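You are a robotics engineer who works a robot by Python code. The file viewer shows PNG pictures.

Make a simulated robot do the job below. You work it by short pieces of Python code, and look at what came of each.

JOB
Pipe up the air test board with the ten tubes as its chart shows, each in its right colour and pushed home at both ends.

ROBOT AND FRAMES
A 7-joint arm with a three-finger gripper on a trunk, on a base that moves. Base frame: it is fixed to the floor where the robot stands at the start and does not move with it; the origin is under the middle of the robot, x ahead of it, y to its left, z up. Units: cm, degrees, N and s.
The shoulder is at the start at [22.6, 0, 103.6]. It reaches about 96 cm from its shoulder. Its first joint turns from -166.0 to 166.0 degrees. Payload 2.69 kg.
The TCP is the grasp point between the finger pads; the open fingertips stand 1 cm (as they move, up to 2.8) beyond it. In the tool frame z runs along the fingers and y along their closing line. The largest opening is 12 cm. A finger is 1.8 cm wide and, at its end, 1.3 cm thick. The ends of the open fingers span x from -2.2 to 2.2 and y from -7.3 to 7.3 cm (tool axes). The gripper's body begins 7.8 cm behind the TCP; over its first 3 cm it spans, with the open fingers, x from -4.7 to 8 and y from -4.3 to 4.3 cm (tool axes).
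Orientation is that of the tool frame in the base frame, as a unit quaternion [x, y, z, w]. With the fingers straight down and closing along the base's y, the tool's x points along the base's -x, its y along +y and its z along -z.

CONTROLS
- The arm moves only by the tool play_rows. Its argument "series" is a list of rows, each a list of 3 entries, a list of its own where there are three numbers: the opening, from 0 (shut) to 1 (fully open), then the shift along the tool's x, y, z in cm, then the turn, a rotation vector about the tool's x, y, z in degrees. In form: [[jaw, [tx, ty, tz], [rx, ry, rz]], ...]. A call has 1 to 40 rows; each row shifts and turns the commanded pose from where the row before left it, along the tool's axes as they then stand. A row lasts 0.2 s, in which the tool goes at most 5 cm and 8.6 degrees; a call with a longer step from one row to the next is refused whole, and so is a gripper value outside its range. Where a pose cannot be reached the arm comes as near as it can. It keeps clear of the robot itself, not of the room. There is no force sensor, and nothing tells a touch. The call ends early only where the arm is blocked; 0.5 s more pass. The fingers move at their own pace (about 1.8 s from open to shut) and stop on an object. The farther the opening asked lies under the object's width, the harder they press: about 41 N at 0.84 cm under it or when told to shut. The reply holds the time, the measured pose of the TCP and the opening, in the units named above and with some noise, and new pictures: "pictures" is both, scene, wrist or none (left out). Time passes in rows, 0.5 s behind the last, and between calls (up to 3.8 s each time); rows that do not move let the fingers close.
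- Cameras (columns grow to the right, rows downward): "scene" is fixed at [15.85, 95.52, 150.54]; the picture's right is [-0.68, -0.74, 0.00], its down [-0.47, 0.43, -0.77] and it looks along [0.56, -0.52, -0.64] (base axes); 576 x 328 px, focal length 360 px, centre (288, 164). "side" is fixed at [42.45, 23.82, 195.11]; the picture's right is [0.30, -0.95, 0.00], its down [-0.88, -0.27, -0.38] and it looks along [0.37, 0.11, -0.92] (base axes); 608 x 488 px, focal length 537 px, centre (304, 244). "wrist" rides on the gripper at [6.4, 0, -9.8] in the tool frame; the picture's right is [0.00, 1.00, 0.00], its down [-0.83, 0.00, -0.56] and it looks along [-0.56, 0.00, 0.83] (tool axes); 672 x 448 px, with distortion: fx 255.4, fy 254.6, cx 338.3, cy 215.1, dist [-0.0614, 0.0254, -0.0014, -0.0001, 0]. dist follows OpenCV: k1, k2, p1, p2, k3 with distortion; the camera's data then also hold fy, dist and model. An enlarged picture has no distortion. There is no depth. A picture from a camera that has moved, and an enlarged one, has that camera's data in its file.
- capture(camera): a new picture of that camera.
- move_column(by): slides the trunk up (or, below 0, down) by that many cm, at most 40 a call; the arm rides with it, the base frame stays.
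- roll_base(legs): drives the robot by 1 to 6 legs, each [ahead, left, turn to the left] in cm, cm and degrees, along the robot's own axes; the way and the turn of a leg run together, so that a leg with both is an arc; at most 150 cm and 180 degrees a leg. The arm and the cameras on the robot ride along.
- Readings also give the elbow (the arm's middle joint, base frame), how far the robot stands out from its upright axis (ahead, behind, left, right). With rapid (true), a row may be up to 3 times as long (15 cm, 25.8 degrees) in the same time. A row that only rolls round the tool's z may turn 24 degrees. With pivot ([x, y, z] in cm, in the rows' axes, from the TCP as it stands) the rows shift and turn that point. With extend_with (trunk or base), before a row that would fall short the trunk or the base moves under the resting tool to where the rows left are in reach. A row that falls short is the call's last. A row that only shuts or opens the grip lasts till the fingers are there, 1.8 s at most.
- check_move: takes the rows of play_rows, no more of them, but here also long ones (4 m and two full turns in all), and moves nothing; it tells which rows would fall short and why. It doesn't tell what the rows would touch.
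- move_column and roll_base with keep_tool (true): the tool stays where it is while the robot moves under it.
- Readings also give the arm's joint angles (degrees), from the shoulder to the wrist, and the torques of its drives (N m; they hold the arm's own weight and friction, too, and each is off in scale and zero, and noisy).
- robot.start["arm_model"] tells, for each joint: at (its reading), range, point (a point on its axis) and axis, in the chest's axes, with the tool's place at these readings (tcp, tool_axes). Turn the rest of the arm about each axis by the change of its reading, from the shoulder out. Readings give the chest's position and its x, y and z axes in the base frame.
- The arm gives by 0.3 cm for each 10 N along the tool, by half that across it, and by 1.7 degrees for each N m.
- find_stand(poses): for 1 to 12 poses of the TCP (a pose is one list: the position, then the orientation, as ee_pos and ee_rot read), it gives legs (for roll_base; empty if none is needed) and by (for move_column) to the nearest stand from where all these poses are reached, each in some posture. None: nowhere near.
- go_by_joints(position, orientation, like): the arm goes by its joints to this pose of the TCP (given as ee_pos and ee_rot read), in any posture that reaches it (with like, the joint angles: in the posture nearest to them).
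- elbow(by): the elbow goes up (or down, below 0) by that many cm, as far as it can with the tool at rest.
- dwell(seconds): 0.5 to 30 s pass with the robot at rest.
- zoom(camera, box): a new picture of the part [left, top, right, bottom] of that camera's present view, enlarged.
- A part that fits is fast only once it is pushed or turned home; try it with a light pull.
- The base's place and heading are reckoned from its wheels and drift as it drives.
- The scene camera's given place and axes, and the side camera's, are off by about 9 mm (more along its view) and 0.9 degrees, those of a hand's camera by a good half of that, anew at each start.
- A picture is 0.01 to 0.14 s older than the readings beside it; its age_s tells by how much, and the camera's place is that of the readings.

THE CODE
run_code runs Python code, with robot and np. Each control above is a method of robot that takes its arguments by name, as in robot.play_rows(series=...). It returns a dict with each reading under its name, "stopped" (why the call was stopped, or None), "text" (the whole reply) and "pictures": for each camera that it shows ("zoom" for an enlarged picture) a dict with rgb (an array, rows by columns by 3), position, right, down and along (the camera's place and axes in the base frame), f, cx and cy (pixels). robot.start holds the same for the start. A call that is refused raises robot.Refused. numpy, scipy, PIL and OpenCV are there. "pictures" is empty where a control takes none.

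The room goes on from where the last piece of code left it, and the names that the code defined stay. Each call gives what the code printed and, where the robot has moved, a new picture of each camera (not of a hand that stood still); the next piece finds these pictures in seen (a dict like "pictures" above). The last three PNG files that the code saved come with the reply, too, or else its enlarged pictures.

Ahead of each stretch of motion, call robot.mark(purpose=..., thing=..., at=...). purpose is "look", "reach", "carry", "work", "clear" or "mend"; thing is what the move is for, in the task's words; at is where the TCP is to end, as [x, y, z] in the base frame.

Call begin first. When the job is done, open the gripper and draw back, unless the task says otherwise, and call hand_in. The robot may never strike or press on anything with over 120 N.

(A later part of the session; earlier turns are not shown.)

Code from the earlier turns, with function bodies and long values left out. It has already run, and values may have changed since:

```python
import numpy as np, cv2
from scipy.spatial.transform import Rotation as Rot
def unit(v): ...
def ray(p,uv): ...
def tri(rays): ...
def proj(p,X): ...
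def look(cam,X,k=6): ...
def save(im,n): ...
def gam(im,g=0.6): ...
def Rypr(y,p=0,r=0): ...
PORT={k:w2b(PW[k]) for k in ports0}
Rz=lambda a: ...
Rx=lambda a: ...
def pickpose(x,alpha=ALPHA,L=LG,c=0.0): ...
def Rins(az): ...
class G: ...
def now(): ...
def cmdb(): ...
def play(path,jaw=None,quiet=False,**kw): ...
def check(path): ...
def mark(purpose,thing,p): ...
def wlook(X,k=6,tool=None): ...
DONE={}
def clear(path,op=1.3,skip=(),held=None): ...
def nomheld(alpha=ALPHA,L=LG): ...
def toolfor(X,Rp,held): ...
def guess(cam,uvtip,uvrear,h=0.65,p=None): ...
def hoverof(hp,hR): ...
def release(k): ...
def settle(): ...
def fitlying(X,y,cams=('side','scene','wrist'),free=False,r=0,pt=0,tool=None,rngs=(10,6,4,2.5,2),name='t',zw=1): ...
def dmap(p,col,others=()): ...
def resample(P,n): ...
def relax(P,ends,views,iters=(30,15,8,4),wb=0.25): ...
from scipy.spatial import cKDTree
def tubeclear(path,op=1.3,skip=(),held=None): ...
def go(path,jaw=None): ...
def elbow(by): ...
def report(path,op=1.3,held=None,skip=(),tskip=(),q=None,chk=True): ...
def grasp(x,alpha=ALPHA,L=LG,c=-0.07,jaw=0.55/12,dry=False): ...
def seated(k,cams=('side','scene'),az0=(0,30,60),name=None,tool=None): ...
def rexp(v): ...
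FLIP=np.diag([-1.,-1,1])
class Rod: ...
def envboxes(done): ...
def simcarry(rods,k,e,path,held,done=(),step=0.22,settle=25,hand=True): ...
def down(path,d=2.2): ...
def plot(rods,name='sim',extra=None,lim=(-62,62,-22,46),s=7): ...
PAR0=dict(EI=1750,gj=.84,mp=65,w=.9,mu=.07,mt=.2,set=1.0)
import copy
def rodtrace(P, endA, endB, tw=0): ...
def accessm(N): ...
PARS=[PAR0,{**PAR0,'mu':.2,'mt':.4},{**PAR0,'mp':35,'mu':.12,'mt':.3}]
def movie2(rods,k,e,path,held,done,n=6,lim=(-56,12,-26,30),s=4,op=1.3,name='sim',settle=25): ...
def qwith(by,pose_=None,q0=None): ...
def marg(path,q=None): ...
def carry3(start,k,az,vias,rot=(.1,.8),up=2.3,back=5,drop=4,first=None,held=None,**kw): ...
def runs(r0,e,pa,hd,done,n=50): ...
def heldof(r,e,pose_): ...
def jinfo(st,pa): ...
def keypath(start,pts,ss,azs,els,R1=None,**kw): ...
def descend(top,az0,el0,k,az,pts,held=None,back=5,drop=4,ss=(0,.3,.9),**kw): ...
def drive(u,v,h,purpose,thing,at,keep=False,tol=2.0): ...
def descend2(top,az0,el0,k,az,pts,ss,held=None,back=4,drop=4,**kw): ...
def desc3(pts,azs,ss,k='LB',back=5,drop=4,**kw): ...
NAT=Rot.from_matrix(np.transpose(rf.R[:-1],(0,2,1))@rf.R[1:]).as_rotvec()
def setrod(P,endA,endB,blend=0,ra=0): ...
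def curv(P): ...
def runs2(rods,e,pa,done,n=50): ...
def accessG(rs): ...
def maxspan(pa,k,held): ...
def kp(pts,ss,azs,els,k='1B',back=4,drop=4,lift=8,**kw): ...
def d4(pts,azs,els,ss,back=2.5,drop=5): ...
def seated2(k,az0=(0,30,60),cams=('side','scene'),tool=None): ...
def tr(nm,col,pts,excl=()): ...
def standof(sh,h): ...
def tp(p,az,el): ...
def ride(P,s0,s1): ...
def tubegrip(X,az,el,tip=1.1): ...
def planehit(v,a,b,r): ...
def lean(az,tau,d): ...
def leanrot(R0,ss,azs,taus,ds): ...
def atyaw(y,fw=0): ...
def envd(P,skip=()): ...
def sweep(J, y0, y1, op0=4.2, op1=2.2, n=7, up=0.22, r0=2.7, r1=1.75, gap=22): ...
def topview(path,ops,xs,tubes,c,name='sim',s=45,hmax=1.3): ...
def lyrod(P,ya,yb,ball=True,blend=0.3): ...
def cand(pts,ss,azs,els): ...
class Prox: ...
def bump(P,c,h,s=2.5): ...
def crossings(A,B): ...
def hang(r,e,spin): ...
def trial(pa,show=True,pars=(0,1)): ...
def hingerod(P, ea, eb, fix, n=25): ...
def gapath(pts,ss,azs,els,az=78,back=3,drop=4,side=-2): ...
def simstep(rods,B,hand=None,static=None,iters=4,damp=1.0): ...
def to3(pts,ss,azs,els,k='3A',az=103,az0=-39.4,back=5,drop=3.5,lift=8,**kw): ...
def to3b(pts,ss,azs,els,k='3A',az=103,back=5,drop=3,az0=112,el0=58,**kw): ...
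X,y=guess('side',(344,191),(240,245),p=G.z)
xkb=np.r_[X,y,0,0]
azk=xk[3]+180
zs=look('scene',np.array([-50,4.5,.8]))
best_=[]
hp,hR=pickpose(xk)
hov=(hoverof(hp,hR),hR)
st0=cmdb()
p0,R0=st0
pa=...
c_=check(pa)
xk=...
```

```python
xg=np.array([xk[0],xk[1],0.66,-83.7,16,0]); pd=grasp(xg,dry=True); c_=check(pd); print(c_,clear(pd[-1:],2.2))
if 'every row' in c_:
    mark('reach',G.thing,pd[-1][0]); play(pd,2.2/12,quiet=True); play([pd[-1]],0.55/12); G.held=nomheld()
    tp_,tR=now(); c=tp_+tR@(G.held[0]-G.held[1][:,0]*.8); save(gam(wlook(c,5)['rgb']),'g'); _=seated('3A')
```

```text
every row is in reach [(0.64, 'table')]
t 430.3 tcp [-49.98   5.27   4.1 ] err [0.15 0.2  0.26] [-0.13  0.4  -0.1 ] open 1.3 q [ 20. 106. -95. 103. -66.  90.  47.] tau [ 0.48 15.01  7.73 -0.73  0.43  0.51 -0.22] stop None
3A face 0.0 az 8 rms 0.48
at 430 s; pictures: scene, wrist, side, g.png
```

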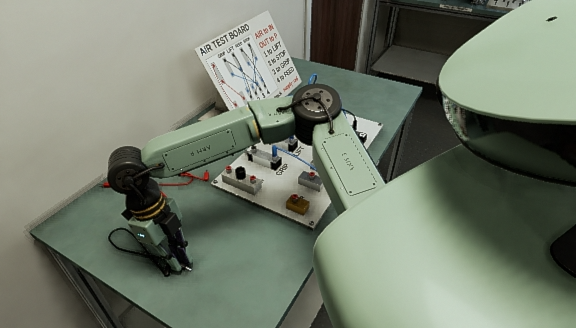

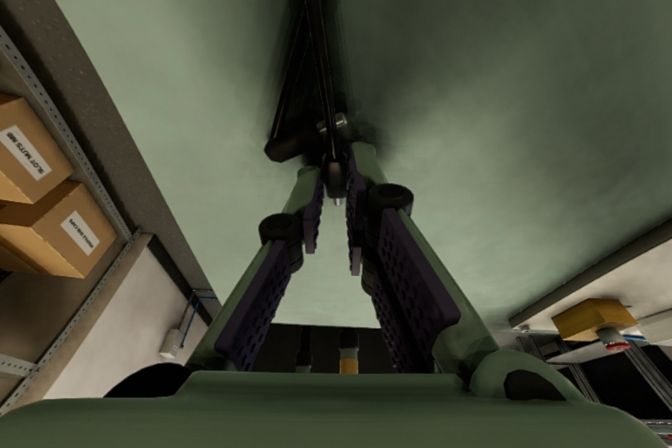

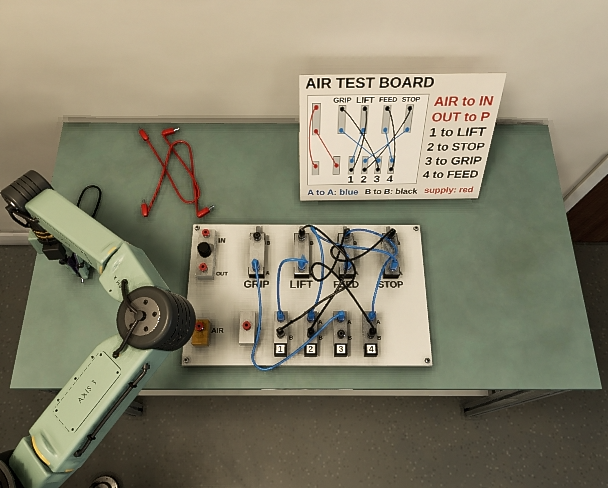

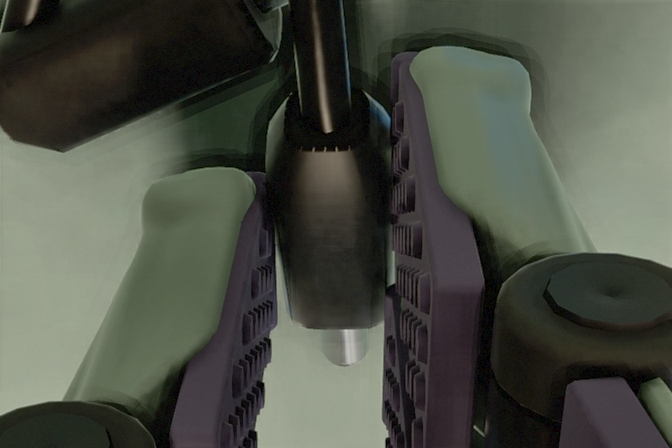

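```python
st0=cmdb(); p0,R0=st0; X=p0+R0@G.held[0]; Rp=R0@G.held[1]; Ja=X-Rp[:,0]*3; Jb=np.array([-53.3,6,.65])
P=resample(np.array([Ja,(-51.3,12.5,1.1),(-53,19,.6),(-53.3,23,.5),(-52,25.7,.5),(-49.6,25.7,.5),(-48.6,23,.4),(-49.5,18,.3),(-51.3,12.5,.3),Jb]),36); print(np.linalg.norm(np.diff(P,axis=0),axis=1).sum())
rN=hingerod(P,(X,Rp),(Jb+Rypr(30)[:,0]*3,Rypr(30)),'a',n=15); B_=envboxes(DONE)
def toGB(pts,ss,azs,els,az=45,back=2,drop=4,lift=8,side=0,**kw):
    gp,gR=toolfor(PORT['GB']+[0,0,2.3],Rins(az),G.held); a=Rz(az)[:,0]
    return keypath(st0,[p0+[0,0,lift],*pts,gp-a*back+[side,0,drop],gp+[0,0,1],gp],ss,[96]+azs+[az],[102]+els+[28],R1=gR,**kw)
PA={'a':toGB([(-42,0,27),(-22,1,32),(-13,5,24)],[.05,.4,.7,.97],[96,90],[70,58]),
    'b':toGB([(-44,0,32),(-26,0,38),(-14,4,27)],[.05,.4,.7,.97],[96,90],[58,55]),
    'c':toGB([(-38,0,22),(-20,2,26)],[.05,.4,.7,.97],[96,85],[72,58])}
def outcome(rs,e='a'):
    N=rs[0].nodes(); N=N if e=='a' else N[::-1]; y=np.degrees(np.arctan2(*(N[-1]-N[-2])[1::-1])); t=np.degrees(np.arctan2(*(N[-2]-N[-3])[1::-1])); print('  free plug',N[-1].round(1),'yaw',round(y),'fold',round((y-t+180)%360-180),'leaves',unit(N[2]-N[1]).round(2))
ims=[]
for k,pa in PA.items():
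    print(k,len(pa),min(tubeclear(pa,1.4)),min(clear(pa[3:],1.4,skip=('GB',)))); marg(pa); row=[]
    for ip in (0,1,2):
      for spin in (1,0):
        Rod.par=PARS[ip]; rs=[copy.deepcopy(rN)]; rs[0].spin=spin; simcarry(rs,0,'a',[st0]+down(pa),G.held,DONE,settle=30); outcome(rs); row.append(plot(rs,None,lim=(-58,-4,-12,28),s=4)[:,:216].copy())
    ims.append(np.hstack(row))
Rod.par=PAR0; save(np.vstack(ims),'sim')
```

```text
42.48140629891194
model off by 0.8
a 27 (2.6, 'B4') (1.98, 'GA')
    [91.  8. 52. 21. 12. 24. 88.] end [  64.   89.  -90.  125. -152.   80.   84.] [91. 21.] lowest elbow 21
    [90. 16. 52. 21. 14. 19. 81.] end [  63.   97.  -94.  125. -150.   76.   91.] [82. 26.] lowest elbow 26
  free plug [-41.5  -2.8   0.6] yaw 103 fold -108 leaves [-0.62 -0.64  0.45]
  free plug [-29.8  -2.1   0.7] yaw -165 fold -76 leaves [-0.89  0.32 -0.32]
  free plug [-46.7   4.2   0.6] yaw 143 fold -76 leaves [-0.89  0.3  -0.34]
  free plug [-43.    3.    0.7] yaw -170 fold -38 leaves [-0.85  0.36 -0.37]
  free plug [-38.9   8.2   0.7] yaw -81 fold 107 leaves [-0.68  0.53 -0.5 ]
  free plug [-29.2  -2.4   0.7] yaw -169 fold -83 leaves [-0.9   0.31 -0.3 ]
b 30 (2.6, 'B4') (1.98, 'GA')
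    [91.  8. 52. 21. 11. 24. 90.] end [  64.   87.  -89.  125. -153.   81.   82.] [93. 20.] lowest elbow 20
    [91. 16. 52. 21. 14. 19. 83.] end [  63.   95.  -93.  125. -150.   77.   89.] [84. 25.] lowest elbow 25
  free plug [-36.3  -1.9   0.6] yaw 135 fold -83 leaves [-0.65 -0.74  0.17]
  free plug [-29.4  -2.1   0.7] yaw -166 fold -78 leaves [-0.9   0.31 -0.31]
  free plug [-44.8   6.4   0.6] yaw 151 fold -44 leaves [-0.53  0.6  -0.6 ]
  free plug [-42.4   2.8   0.6] yaw -173 fold -40 leaves [-0.87  0.34 -0.35]
  free plug [-36.1  -1.1   0.6] yaw 126 fold -91 leaves [-0.67 -0.72  0.21]
  free plug [-29.2  -2.4   0.8] yaw -169 fold -83 leaves [-0.9  0.3 -0.3]
c 24 (2.6, 'B4') (1.98, 'GA')
    [90. 10. 52. 21. 13. 24. 83.] end [  63.   94.  -93.  125. -151.   78.   89.] [85. 24.] lowest elbow 24
    [90. 16. 51. 21. 15. 22. 78.] end [  63.  100.  -96.  125. -149.   75.   94.] [79. 28.] lowest elbow 28
  free plug [-36.5   4.1   0.6] yaw 149 fold -100 leaves [-0.71  0.51 -0.49]
  free plug [-33.1  -0.2   0.6] yaw 173 fold -87 leaves [-0.89  0.33 -0.32]
  free plug [-47.5   5.9   0.6] yaw 49 fold -145 leaves [-0.99  0.13 -0.01]
  free plug [-44.8   3.9   0.6] yaw 175 fold -46 leaves [-0.88  0.32 -0.34]
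  free plug [-42.8   0.    0.6] yaw 67 fold -157 leaves [-0.99 -0.08  0.06]
  free plug [-32.4  -1.    0.7] yaw 168 fold -95 leaves [-0.9   0.31 -0.31]
at 430 s; pictures: sim.png
```

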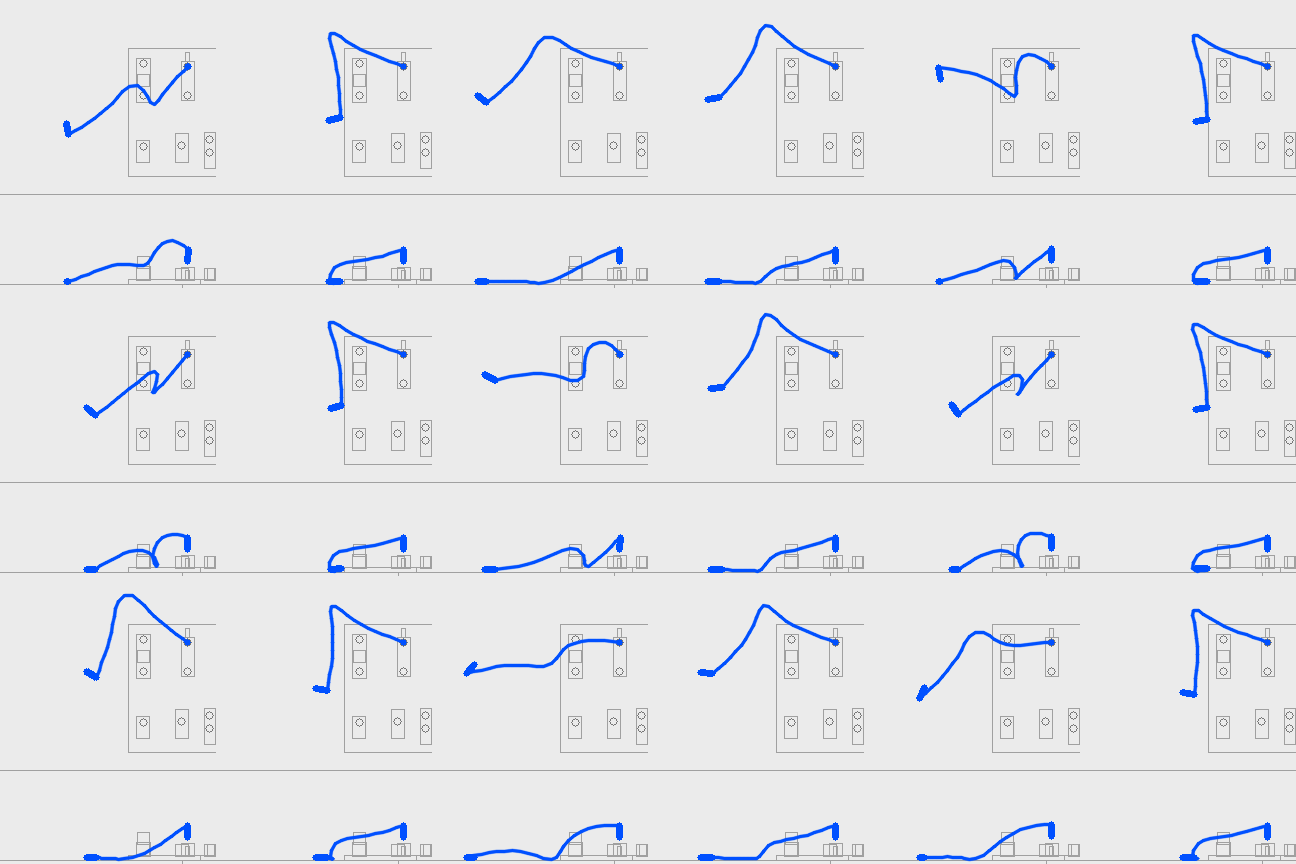

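```python
pa=keypath(st0,[p0+[0,0,8],(-44,0,29),(-30,0,35),(-18,3,31)],[.05,.6,1],[96,96,92],[102,58,55],vmax=3.8)
c_=check(pa); print(c_); marg(pa); print(min(tubeclear(pa,1.4)))
if 'every row' in c_:
    mark('carry',G.thing,pa[-1][0]); go(pa)
    c=np.array([-32,6,14.]); zs=look('scene',c,1.8); zi=look('side',np.array([-34,8,8.]),2.4)
    save(gam(zs['rgb']),'a'); save(gam(zi['rgb']),'b')
```

```text
every row is in reach
    [ 96.   8.  52.  22.  88.  24. 121.] end [ 68. 102. -55. 103. -76.  86.  13.] [103.  31.] lowest elbow 31
    [ 97.  16.  52.  22.  86.  22. 119.] end [ 67. 101. -54. 103. -78.  87.  13.] [105.  31.] lowest elbow 31
(11.8, 'B1')
t 434.5 tcp [-17.79   3.19  31.02] err [0.21 0.19 0.02] [-0.43  0.35 -0.13] open 1.3 q [ 65.  98. -51. 101. -80.  92.  13.] tau [-0.12 15.37  7.26 -0.17 -0.21 -1.02 -0.12] stop None
swivel, elbow h [110.  29.]
at 435 s; pictures: scene, wrist, side, a.png, b.png
```

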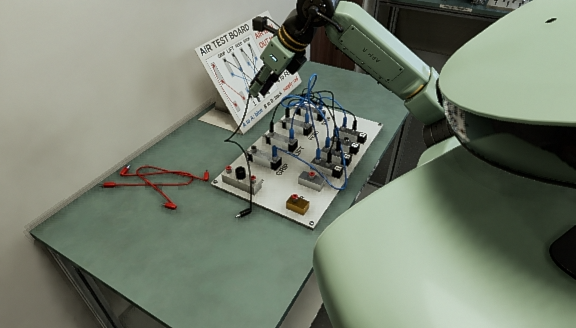

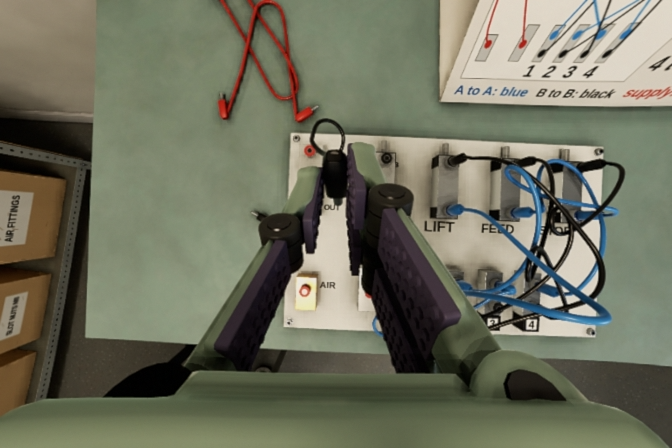

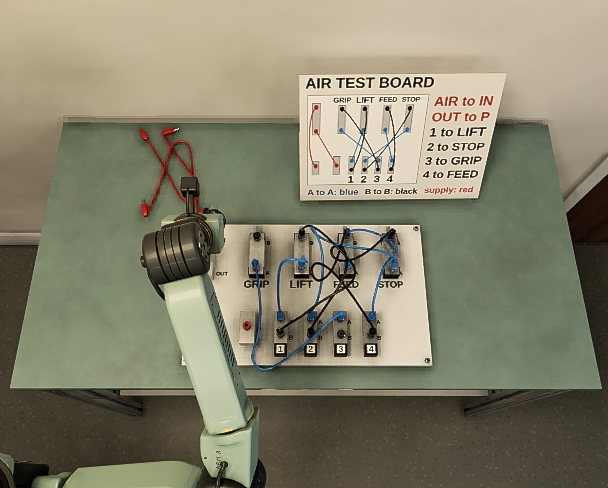

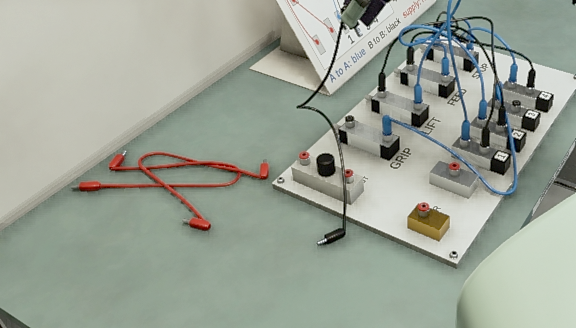

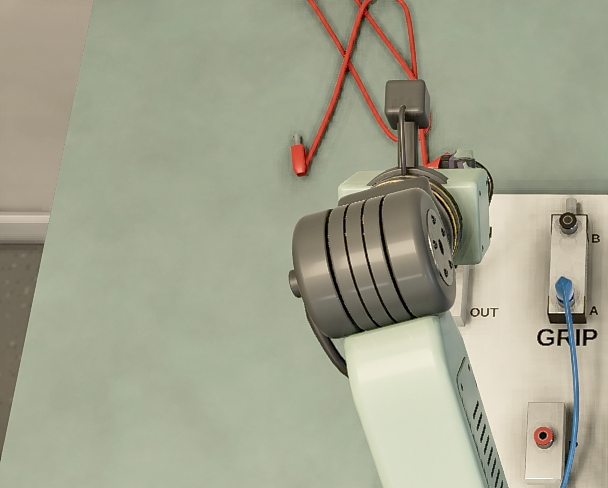

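```python
st0=cmdb(); p0,R0=st0; T=settle(); wv=wlook(np.array([-22,6,12.]),2.2,T); zs=look('scene',np.array([-24,6,14.]),2.6); save(gam(wv['rgb']),'w'); save(gam(zs['rgb']),'a')
zb=look('scene',np.array([-31,2,.6])); save(gam(zb['rgb']),'b')
```

```text
pnp [-0.05 -0.08  0.01  0.1  -0.09 -0.07] res 0.007994311299344943
at 435 s; pictures: w.png, a.png, b.png
```

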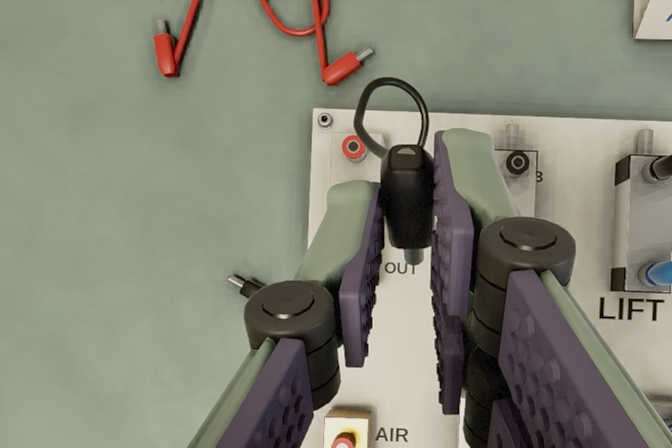

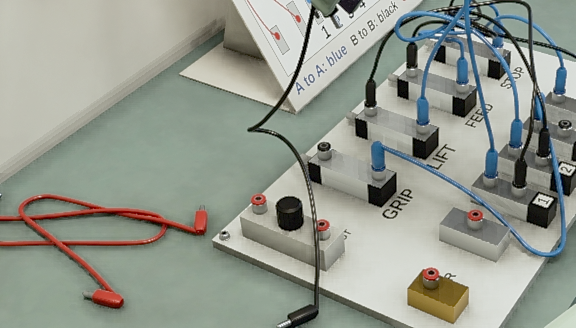

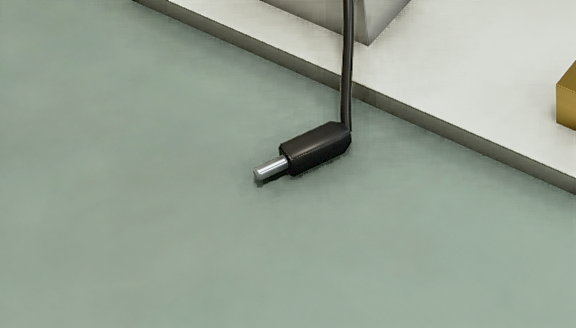

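```python
X_,y=guess('scene',(255,176),(349,132),p=zb); print(X_,y); tip,e=tri([ray(zb,(255,176)),ray(wv,(229,279))]); print(tip,e)
Jb=X_-Rypr(y)[:,0]*3+[0,0,.2]; X=p0+R0@G.held[0]; Rp=R0@G.held[1]; Ja=X-Rp[:,0]*3
for a,b in [((249,130),(360,100)),((262,128),(385,80)),((280,110),(418,95)),((270,131),(358,128)),((285,140),(380,152))]: print(tri([ray(zs,a),ray(wv,b)]))
views=[(v,dmap(v,'K',[])) for v in (zs,wv)]
P0=resample(np.array([Ja,(-17,8,24),(-17.5,10.5,19),(-20,12,16),(-22,10.5,15.5),(-23,7,15),(-25,3.5,11),(-27.5,1.5,5),Jb]),36)
P,c_=relax(P0,((Ja,unit(P0[1]-P0[0])),(Jb,unit(P0[-2]-P0[-1]))),[(zs,dmap(zs,'K',[]))],iters=(20,10,5)); print(np.round(resample(P,14),1).tolist())
ims=[]
for v in (zs,wv):
    im=gam(v['rgb']).copy()
    for q in proj(v,P): cv2.circle(im,tuple(np.round(q).astype(int)),2,(0,255,0),-1)
    ims.append(im[:328])
save(np.hstack(ims),'a')
```

```text
length 4.51
[-30.97   2.13   0.65] 153.67737569323222
[-32.19   2.76   0.56] [0.07922651182262731, 0.0792265118226221]
(array([-21.03,  12.77,  13.58]), [0.20293004125809833, 0.20293004125810749])
(array([-19.44,  13.39,  12.89]), [0.5789715003167581, 0.5789715003167547])
(array([-17.61,  12.21,  14.37]), [0.5025826566264429, 0.5025826566264471])
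(array([-20.81,  10.73,  14.19]), [0.19540963793577432, 0.19540963793577754])
(array([-19.73,   9.87,  12.68]), [0.20742928692735116, 0.20742928692735074])
[[-18.1, 5.8, 30.3], [-17.5, 6.7, 27.0], [-16.8, 7.9, 24.0], [-15.9, 9.3, 21.0], [-15.9, 10.6, 17.9], [-17.8, 11.5, 15.4], [-21.0, 11.2, 15.1], [-23.0, 8.8, 16.1], [-23.6, 5.6, 15.8], [-24.4, 3.4, 13.5], [-25.5, 2.4, 10.5], [-26.5, 1.7, 7.3], [-27.5, 1.2, 4.1], [-28.3, 0.8, 0.9]]
at 435 s; pictures: a.png
```

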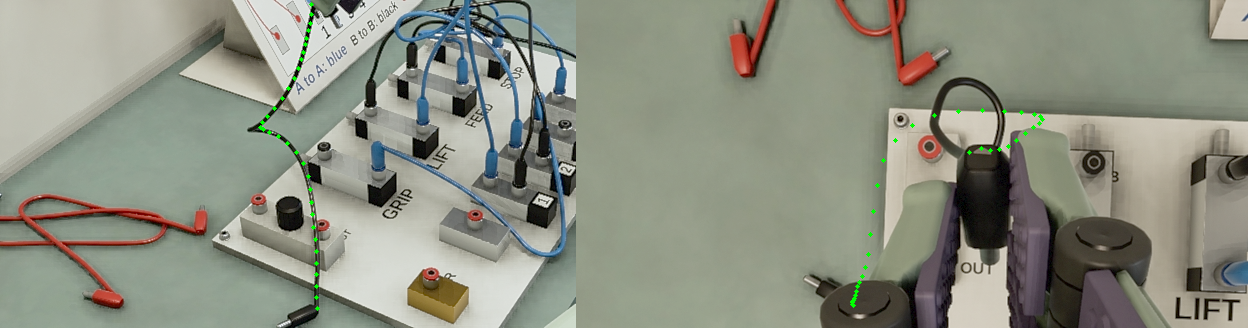

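```python
P=resample(np.array([Ja,(-17.6,8,23.5),(-17.2,10.6,17.5),(-17.8,12.4,14.4),(-19.4,13.5,13.1),(-21,12.7,13.4),(-21,10.8,14.1),(-20.4,8.8,13.6),(-21.6,6,11.4),(-24.6,3.3,7),Jb]),36); print(np.linalg.norm(np.diff(P,axis=0),axis=1).sum())
def restrod(P,ea,eb,fix,scale=1.2,n=25,spin=1):
    # the natural bend (scaled), rolled segment by segment so that it lies along the traced bend
    r,_=rodtrace(P,ea,eb,0); R=r.R.copy(); nat=NAT*scale; ref=nat[11]/np.linalg.norm(nat[11])
    for i in range(1,len(R)):
        x=R[i-1][:,0]; t=R[i][:,0]; ax=np.cross(x,t); R[i]=rexp(ax/(np.linalg.norm(ax)+1e-9)*np.arccos(np.clip(x@t,-1,1)))@R[i-1]
    cur=Rot.from_matrix(np.transpose(R[:-1],(0,2,1))@R[1:]).as_rotvec(); an=np.unwrap(np.arctan2(cur[9:14,2],cur[9:14,1])-np.arctan2(ref[2],ref[1]))
    roll=np.interp(np.arange(len(R)),np.arange(9,14)+.5,an.mean()+(an-an.mean())*.6); r.R=np.array([Q@Rx(np.degrees(a)) for Q,a in zip(R,roll)])
    r.R[0]=ea[1]@FLIP; r.R[-1]=eb[1]; r.rest=Rot.from_rotvec(nat).as_matrix(); r.ball=True; r.spin=spin
    r.rest[0]=r.R[0].T@r.R[1]; r.rest[-1]=r.R[-2].T@r.R[-1]; r.fix={'a':ea,'b':eb}
    for i in range(n): simstep([r],envboxes(DONE))
    r.fix={k:r.fix[k] for k in fix}; print('model off by',cKDTree(resample(P,200)).query(r.nodes()[1:-1])[0].max().round(1)); return r
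xb=np.r_[X_,y,0,0]; RK=[restrod(P,(X,Rp),(X_,Rypr(y)),'a',spin=s_) for s_ in (1,0)]
def toGB2(pts,ss,azs,els,az=45,back=2,drop=4,side=0,**kw):
    gp,gR=toolfor(PORT['GB']+[0,0,2.3],Rins(az),G.held); a=Rz(az)[:,0]
    return keypath(st0,[*pts,gp-a*back+[side,0,drop],gp+[0,0,1],gp],ss,[92]+azs+[az],[55]+els+[28],R1=gR,**{**dict(vmax=2.8),**kw})
pa=toGB2([(-18,3,23)],[0,.45,.95],[80],[52]); report(pa,1.3,held=G.held,skip=('GB',)); ims=[]
for r in RK:
    for ip in (0,1):
        Rod.par=PARS[ip]; rs=[copy.deepcopy(r)]; ims.append(movie2(rs,0,'a',[st0]+down(pa),G.held,DONE,n=6,lim=(-44,0,-8,30),s=4,name=None,settle=30)); outcome(rs)
Rod.par=PAR0; save(np.vstack(ims),'sim')
```

```text
42.67129877417476
model off by 3.3
model off by 5.4
rows 15 every row is in reach
 env 18.0 16.8 14.9 12.6 10.5 8.6 7.0 5.5 4.4 3.6 3.2 2.9 2.6 2.2 2.0
 tubes 11.7 11.2 10.3 9.4 8.8 8.4 7.2 5.8 4.8 4.1 3.8 3.4 3.2 2.8 2.6
 arm to tubes 14.8 env (10.3, 'AIR') margin 8.0 q end [  63.   80.  -85.  125. -156.   84.   76.] elbow 16
 arm to tubes 14.8 env (11.6, 'AIR') margin 13.0 q end [  64.   92.  -92.  125. -151.   79.   87.] elbow 23
  free plug [-29.3  -0.2   0.6] yaw 163 fold -76 leaves [-0.59 -0.76 -0.28]
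  free plug [-29.6   0.5   0.6] yaw 154 fold -83 leaves [-0.6  -0.77 -0.22]
  free plug [-29.5   2.6   0.7] yaw 166 fold -101 leaves [-0.78  0.44 -0.44]
  free plug [-29.8   2.1   0.7] yaw 170 fold -96 leaves [-0.79  0.43 -0.44]
at 435 s; pictures: scene, wrist, side, sim.png
```

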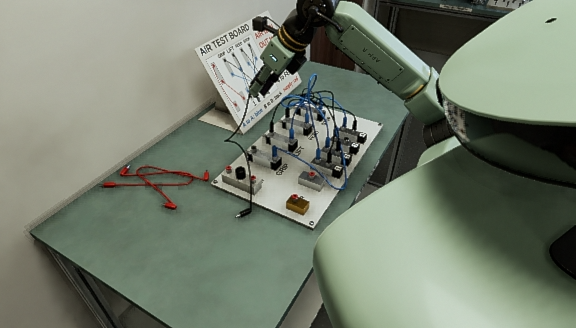

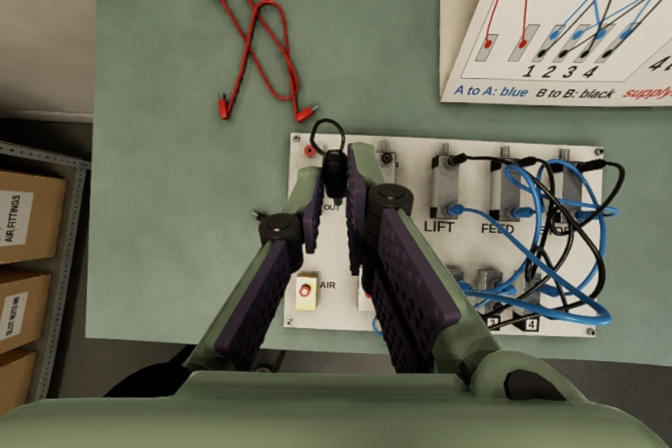

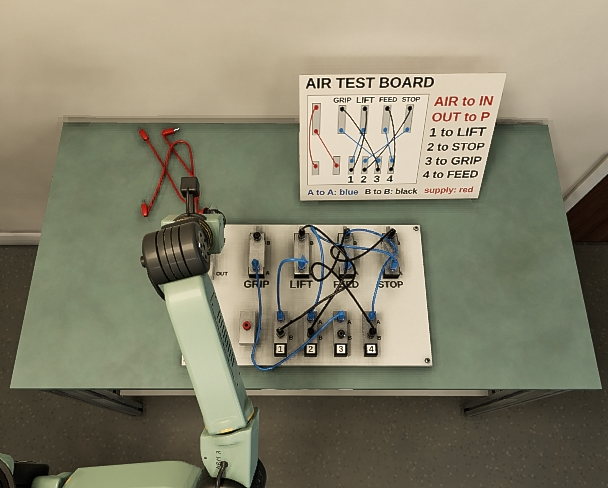

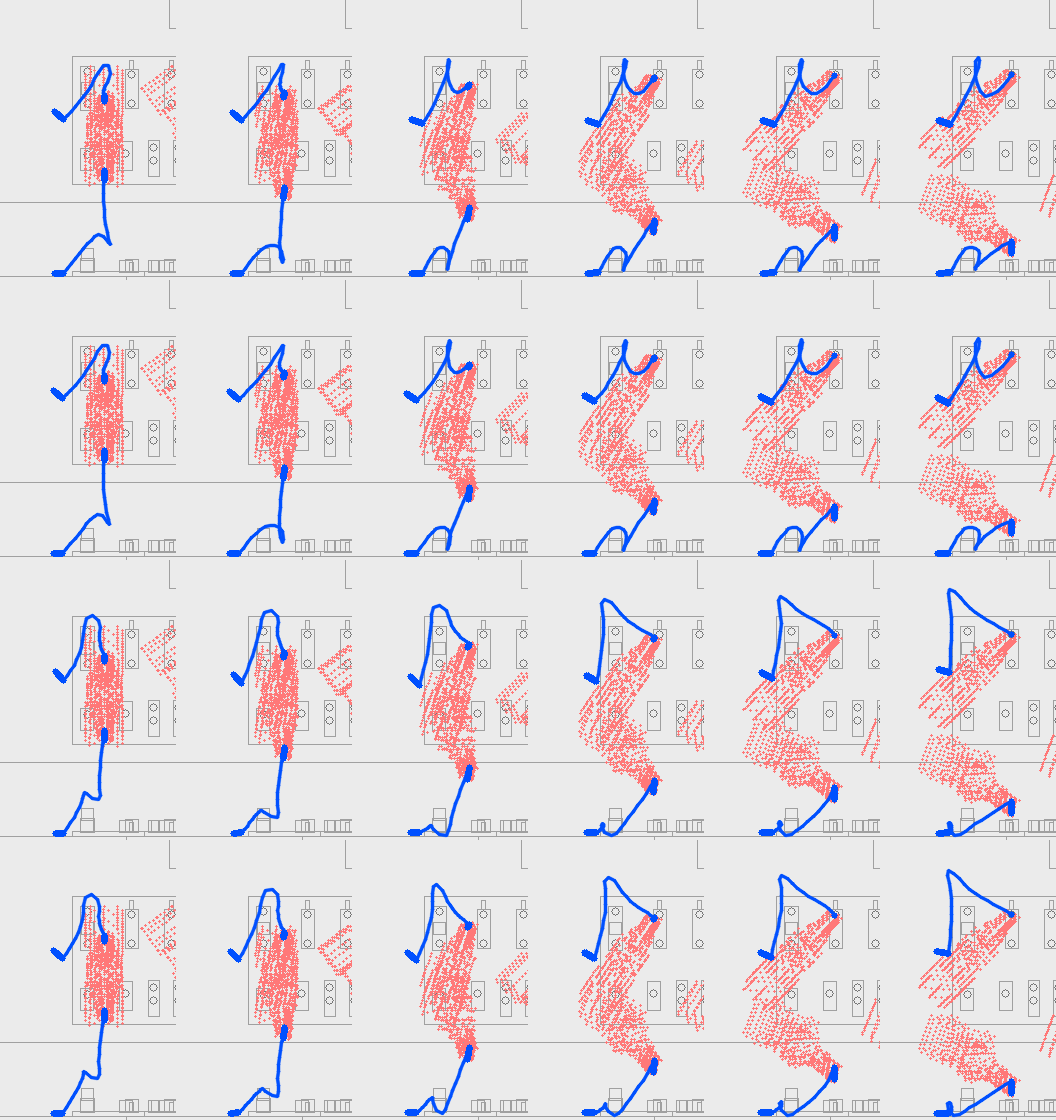

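```python
pa=keypath(st0,[(-22,3,39),(-38,3,44),(-50,3,40),(-44,3,29),(-33,3,23)],[0,.3,.6,1],[92,95,98,102],[55,42,44,62],vmax=3.6)
c_=check(pa); print(len(pa),c_); marg(pa); print(min(tubeclear(pa,1.3)),np.round([p for p,R in pa],0).tolist())
for r in RK:
    for ip in (0,1):
        Rod.par=PARS[ip]; rs=[copy.deepcopy(r)]; simcarry(rs,0,'a',[st0]+pa,G.held,DONE,settle=30); outcome(rs)
Rod.par=PAR0
```

```text
20 every row is in reach
    [ 99.   9.  87.  21.  83.  24. 123.] end [ 60. 101. -60. 120. -77.  84.  26.] [96. 30.] lowest elbow 29
    [ 99.  15.  87.  21.  81.  22. 121.] end [ 61. 102. -60. 120. -76.  84.  25.] [95. 31.] lowest elbow 29
(12.3, 'B1') [[-18.0, 3.0, 31.0], [-19.0, 3.0, 33.0], [-21.0, 3.0, 35.0], [-23.0, 3.0, 37.0], [-25.0, 3.0, 39.0], [-28.0, 3.0, 40.0], [-32.0, 3.0, 41.0], [-35.0, 3.0, 42.0], [-38.0, 3.0, 42.0], [-42.0, 3.0, 42.0], [-45.0, 3.0, 41.0], [-47.0, 3.0, 38.0], [-46.0, 3.0, 34.0], [-44.0, 3.0, 31.0], [-42.0, 3.0, 29.0], [-39.0, 3.0, 27.0], [-37.0, 3.0, 25.0], [-35.0, 3.0, 24.0], [-33.0, 3.0, 23.0], [-33.0, 3.0, 23.0]]
  free plug [-38.7  -0.1   0.6] yaw 56 fold 176 leaves [ 0.17  0.26 -0.95]
  free plug [-35.6   3.5   0.6] yaw 72 fold 167 leaves [ 0.05  0.53 -0.85]
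  free plug [-34.1  -1.4   0.6] yaw 78 fold 162 leaves [-0.04  0.36 -0.93]
  free plug [-34.6   3.2   0.7] yaw 76 fold 153 leaves [-0.15  0.54 -0.83]
at 435 s; pictures: scene, wrist, side
```

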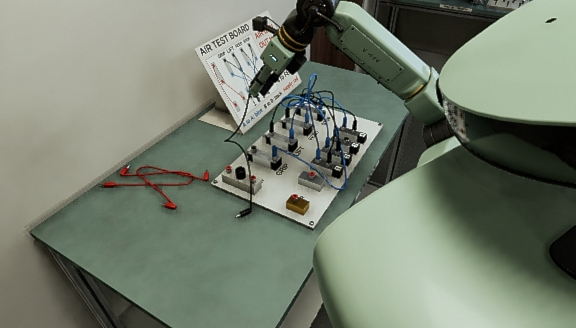

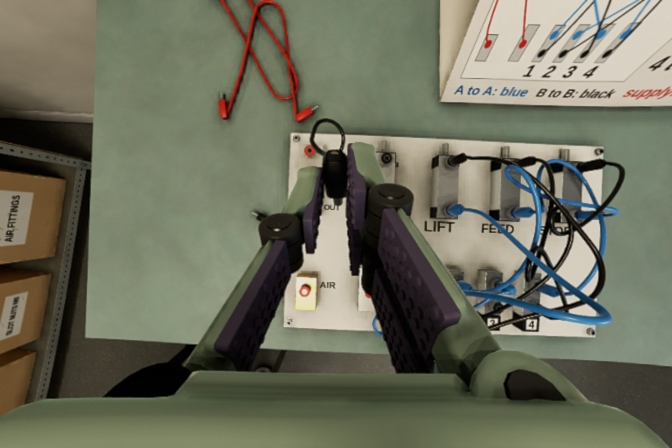

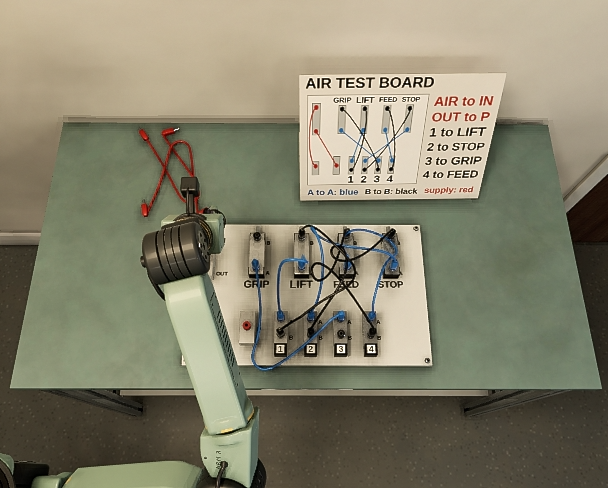

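```python
pa=keypath(st0,[(-22,3,41),(-34,4,47.5),(-47,5,47.5)],[0,1],[92,98],[55,36],vmax=3.6)
c_=check(pa); print(len(pa),c_); marg(pa)
if 'every row' in c_:
    mark('mend',G.thing,pa[-1][0]); go(pa)
    c=np.array([-47,7,24.]); zs=look('scene',c,1.2); zi=look('side',np.array([-47,7,12.]),2.4)
    save(gam(zs['rgb']),'a'); save(gam(zi['rgb']),'b')
```

```text
14 every row is in reach
    [ 99.   4.  96.  38.  84.  23. 126.] end [ 48. 120. -40. 109. -80.  82.  46.] [88. 42.] lowest elbow 29
    [ 99.  11.  96.  38.  76.  19. 125.] end [ 38. 113. -36. 109. -88.  93.  47.] [102.  39.] lowest elbow 29
t 438.0 tcp [-46.6    5.21  47.76] err [0.4  0.21 0.26] [-0.33  0.15  0.11] open 1.3 q [ 39. 113. -36. 108. -87.  92.  46.] tau [ 0.3  10.49  5.57 -2.55 -1.   -1.15 -0.31] stop None
swivel, elbow h [102.  39.]
at 439 s; pictures: scene, wrist, side, a.png, b.png
```

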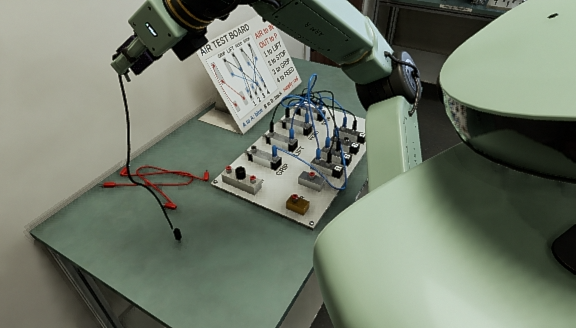

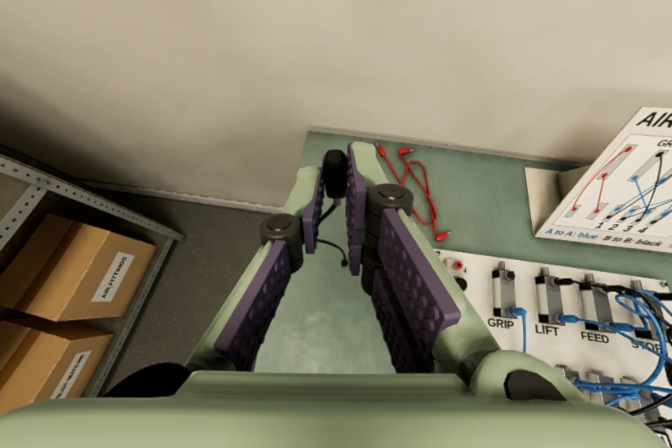

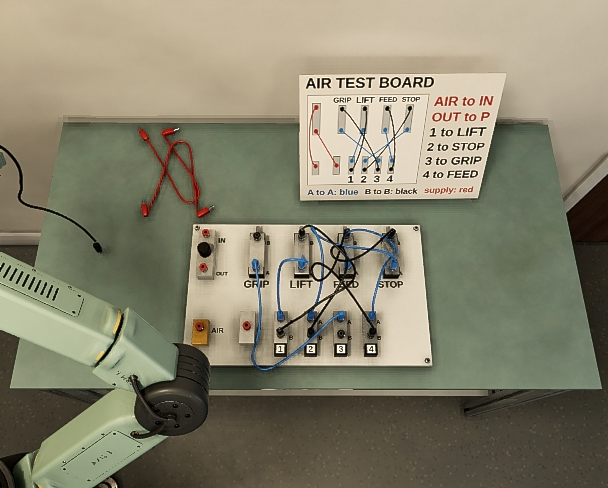

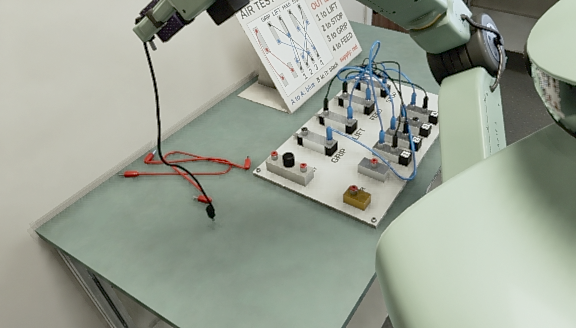

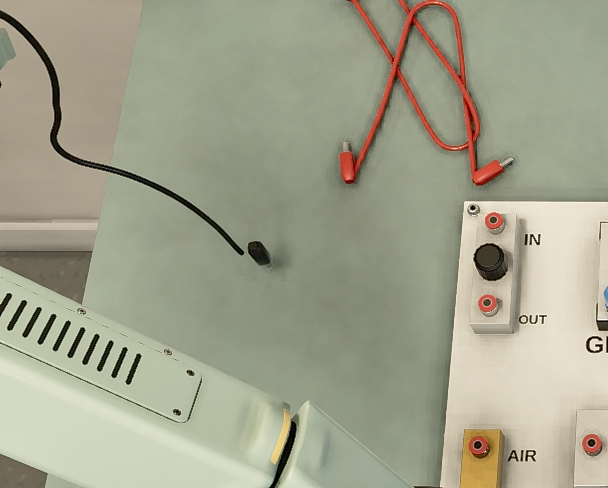

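```python
c=np.array([-47,7,24.]); zs=look('scene',c,1.2); zi=look('side',np.array([-47,7,14.]),2.2); wv=wlook(np.array([-47,7,10.]),3)
save(gam(zs['rgb']),'a'); save(gam(zi['rgb']),'b'); save(gam(wv['rgb']),'w')
```

```text
at 443 s; pictures: a.png, b.png, w.png
```

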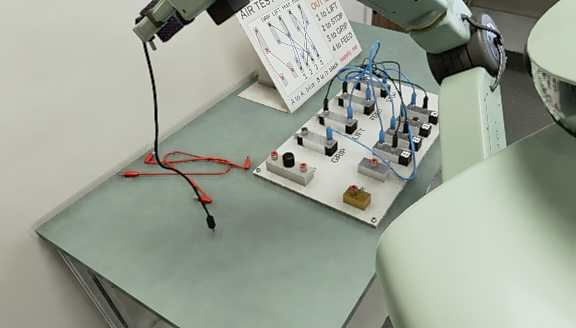

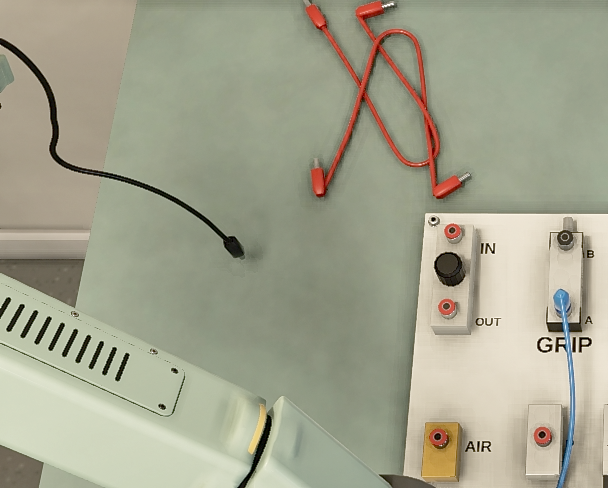

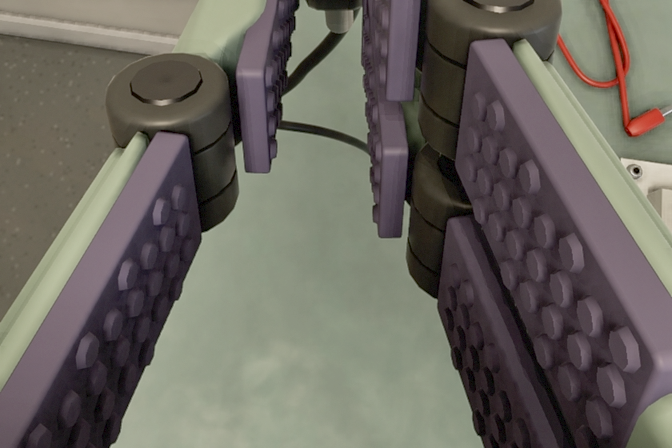

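```python
st0=cmdb(); p0,R0=st0; X=p0+R0@G.held[0]; Rp=R0@G.held[1]; Ja=now()[0]+now()[1]@(G.held[0]-G.held[1][:,0]*3)
tip,e=tri([ray(zs,(213,232)),ray(zi,(242,262))]); Jb,e2=tri([ray(zs,(209,215)),ray(zi,(228,239))]); print(tip,e,Jb,e2,Ja)
m1=tri([ray(zs,(160,162)),ray(zi,(54,152))]); print(m1)
P0=resample(np.array([Ja,(Ja+m1[0])/2+[1,0,0],m1[0],(Jb+m1[0])/2+[1,0,1],Jb]),36)
P,c_=relax(P0,((Ja,unit(P0[1]-P0[0])),(Jb,unit(P0[-2]-P0[-1]))),[(v,dmap(v,'K',[])) for v in (zs,zi)],iters=(20,10,5,3)); print(c_,np.round(resample(P,12),1).tolist())
ims=[]
for v in (zs,zi):
    im=gam(v['rgb']).copy()
    for q in proj(v,P): cv2.circle(im,tuple(np.round(q).astype(int)),1,(0,255,0),-1)
    ims.append(im[:328])
save(np.hstack(ims),'a')
```

```text
[-44.13  10.41   2.08] [0.33853345120509876, 0.3385334512050925] [-43.9   10.66   6.86] [0.098277589858069, 0.09827758985805968] [-47.01   8.1   47.97]
(array([-50.87,   9.13,  26.83]), [0.5960496070465617, 0.5960496070465657])
2.446137316138316 [[-47.0, 8.1, 48.0], [-46.8, 9.0, 44.1], [-46.6, 9.9, 40.3], [-47.2, 9.9, 36.3], [-48.5, 9.4, 32.6], [-50.3, 8.9, 29.1], [-50.3, 9.1, 25.2], [-48.0, 9.8, 22.1], [-46.2, 10.2, 18.6], [-45.2, 10.6, 14.7], [-44.6, 10.7, 10.8], [-43.9, 10.7, 6.9]]
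at 443 s; pictures: a.png
```

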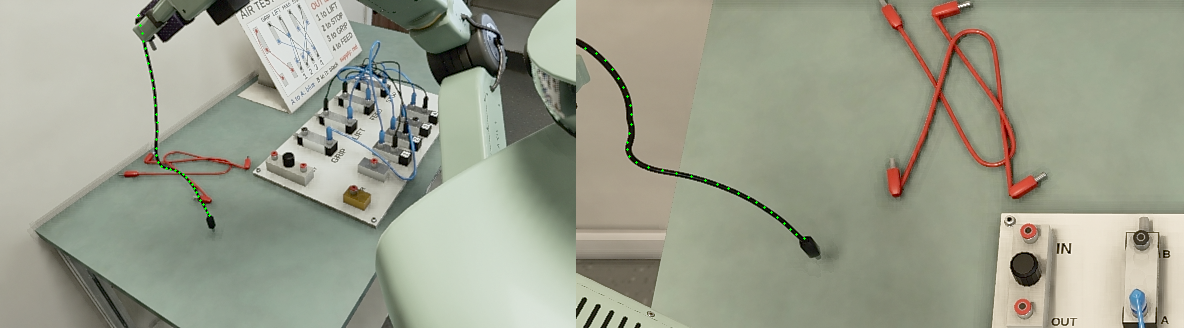

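```python
Rb=Rypr(0,90); Ja=X-Rp[:,0]*3; P[0]=Ja
RK=[restrod(P,(X,Rp),(P[-1]-[0,0,3],Rb),'a',scale=sc_,spin=s_,n=20) for sc_ in (1.0,1.2) for s_ in (1,0)]
def toGB3(pts,ss,azs,els,az=45,back=2,drop=4,side=0,**kw):
    gp,gR=toolfor(PORT['GB']+[0,0,2.3],Rins(az),G.held); a=Rz(az)[:,0]
    return keypath(st0,[*pts,gp-a*back+[side,0,drop],gp+[0,0,1],gp],ss,[98]+azs+[az],[36]+els+[28],R1=gR,**{**dict(vmax=3.2),**kw})
PA={'a':toGB3([(-47,3,42),(-40,0,33),(-24,2,20)],[0,.3,.6,.95],[75,70],[45,58]),
    'b':toGB3([(-48,0,43),(-42,-6,34),(-24,-4,20)],[0,.3,.6,.95],[70,70],[45,58]),
    'c':toGB3([(-50,4,43),(-48,4,30),(-30,6,18)],[0,.3,.6,.95],[60,60],[45,60]),
    'd':toGB3([(-47,8,42),(-40,12,33),(-24,13,20)],[0,.3,.6,.95],[75,70],[45,58])}
ims=[]
for k,pa in PA.items():
    print(k,len(pa),min(tubeclear(pa,1.3)),min(clear(pa,1.3,skip=('GB',)))); row=[]
    for r in RK:
      for ip in (0,1):
        Rod.par=PARS[ip]; rs=[copy.deepcopy(r)]; simcarry(rs,0,'a',[st0]+down(pa),G.held,DONE,settle=30); outcome(rs); row.append(plot(rs,None,lim=(-58,-4,-12,30),s=3)[:,:162].copy())
    ims.append(np.hstack(row))
Rod.par=PAR0; save(np.vstack(ims),'sim')
```

```text
model off by 3.0
model off by 3.0
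model off by 3.0
model off by 2.9
a 24 (2.6, 'B4') (2.03, 'GA')
  free plug [-41.2  11.    0.6] yaw -115 fold 109 leaves [-0.71 -0.54 -0.46]
  free plug [-43.7   8.4   0.6] yaw -116 fold 96 leaves [-0.71 -0.54 -0.45]
  free plug [-42.2  13.5   0.7] yaw 155 fold 16 leaves [-0.67 -0.59 -0.46]
  free plug [-42.8   8.9   0.6] yaw -122 fold 93 leaves [-0.72 -0.56 -0.42]
  free plug [-41.   11.2   0.6] yaw -116 fold 109 leaves [-0.71 -0.54 -0.46]
  free plug [-43.8   8.4   0.6] yaw -116 fold 97 leaves [-0.75 -0.58 -0.32]
  free plug [-39.9  11.8   0.7] yaw -139 fold 88 leaves [-0.7  -0.6  -0.39]
  free plug [-42.8   8.9   0.6] yaw -127 fold 87 leaves [-0.71 -0.56 -0.42]
b 26 (2.6, 'B4') (2.03, 'GA')
  free plug [-43.9   9.9   0.6] yaw -136 fold 79 leaves [-0.71 -0.54 -0.45]
  free plug [-45.5   6.4   0.6] yaw -144 fold 62 leaves [-0.69 -0.54 -0.48]
  free plug [-42.4  10.2   0.6] yaw -164 fold 54 leaves [-0.69 -0.61 -0.39]
  free plug [-45.3   6.6   0.7] yaw -163 fold 39 leaves [-0.71 -0.58 -0.4 ]
  free plug [-43.7  10.1   0.6] yaw -136 fold 81 leaves [-0.71 -0.54 -0.45]
  free plug [-45.4   6.4   0.6] yaw -142 fold 63 leaves [-0.69 -0.53 -0.49]
  free plug [-41.8  10.3   0.6] yaw -158 fold 61 leaves [-0.68 -0.62 -0.39]
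  free plug [-44.9   6.4   0.7] yaw -155 fold 48 leaves [-0.71 -0.58 -0.39]
c 26 (2.6, 'B4') (2.03, 'GA')
  free plug [-37.6  12.3   0.6] yaw -17 fold -155 leaves [-0.73 -0.57 -0.39]
  free plug [-44.6  10.5   0.6] yaw -73 fold 134 leaves [-0.69 -0.46 -0.56]
  free plug [-36.7  13.8   0.6] yaw -60 fold 173 leaves [-0.72 -0.56 -0.4 ]
  free plug [-44.2  10.5   0.6] yaw -80 fold 129 leaves [-0.69 -0.46 -0.57]
  free plug [-37.5  12.5   0.6] yaw -16 fold -153 leaves [-0.71 -0.53 -0.46]
  free plug [-44.5  10.6   0.6] yaw -69 fold 138 leaves [-0.69 -0.45 -0.57]
  free plug [-36.1  14.1   0.6] yaw -63 fold 173 leaves [-0.72 -0.56 -0.41]
  free plug [-44.1  10.5   0.6] yaw -80 fold 128 leaves [-0.69 -0.45 -0.57]
d 24 (2.6, 'B4') (2.03, 'GA')
  free plug [-38.7  10.1   0.6] yaw 135 fold -99 leaves [-0.57  0.61 -0.55]
  free plug [-44.   11.    0.6] yaw 144 fold -74 leaves [-0.71  0.51 -0.49]
  free plug [-38.5  15.6   0.6] yaw -135 fold 104 leaves [-0.73 -0.57 -0.39]
  free plug [-44.4  12.3   0.7] yaw -116 fold 94 leaves [-0.31  0.17 -0.93]
  free plug [-38.7  10.    0.6] yaw 137 fold -97 leaves [-0.59  0.6  -0.54]
  free plug [-44.2  10.9   0.6] yaw 136 fold -82 leaves [-0.74  0.49 -0.47]
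  free plug [-37.6  15.9   0.6] yaw -125 fold 116 leaves [-0.72 -0.57 -0.39]
  free plug [-43.7  12.    0.6] yaw -122 fold 90 leaves [-0.31  0.17 -0.94]
at 443 s; pictures: sim.png
```

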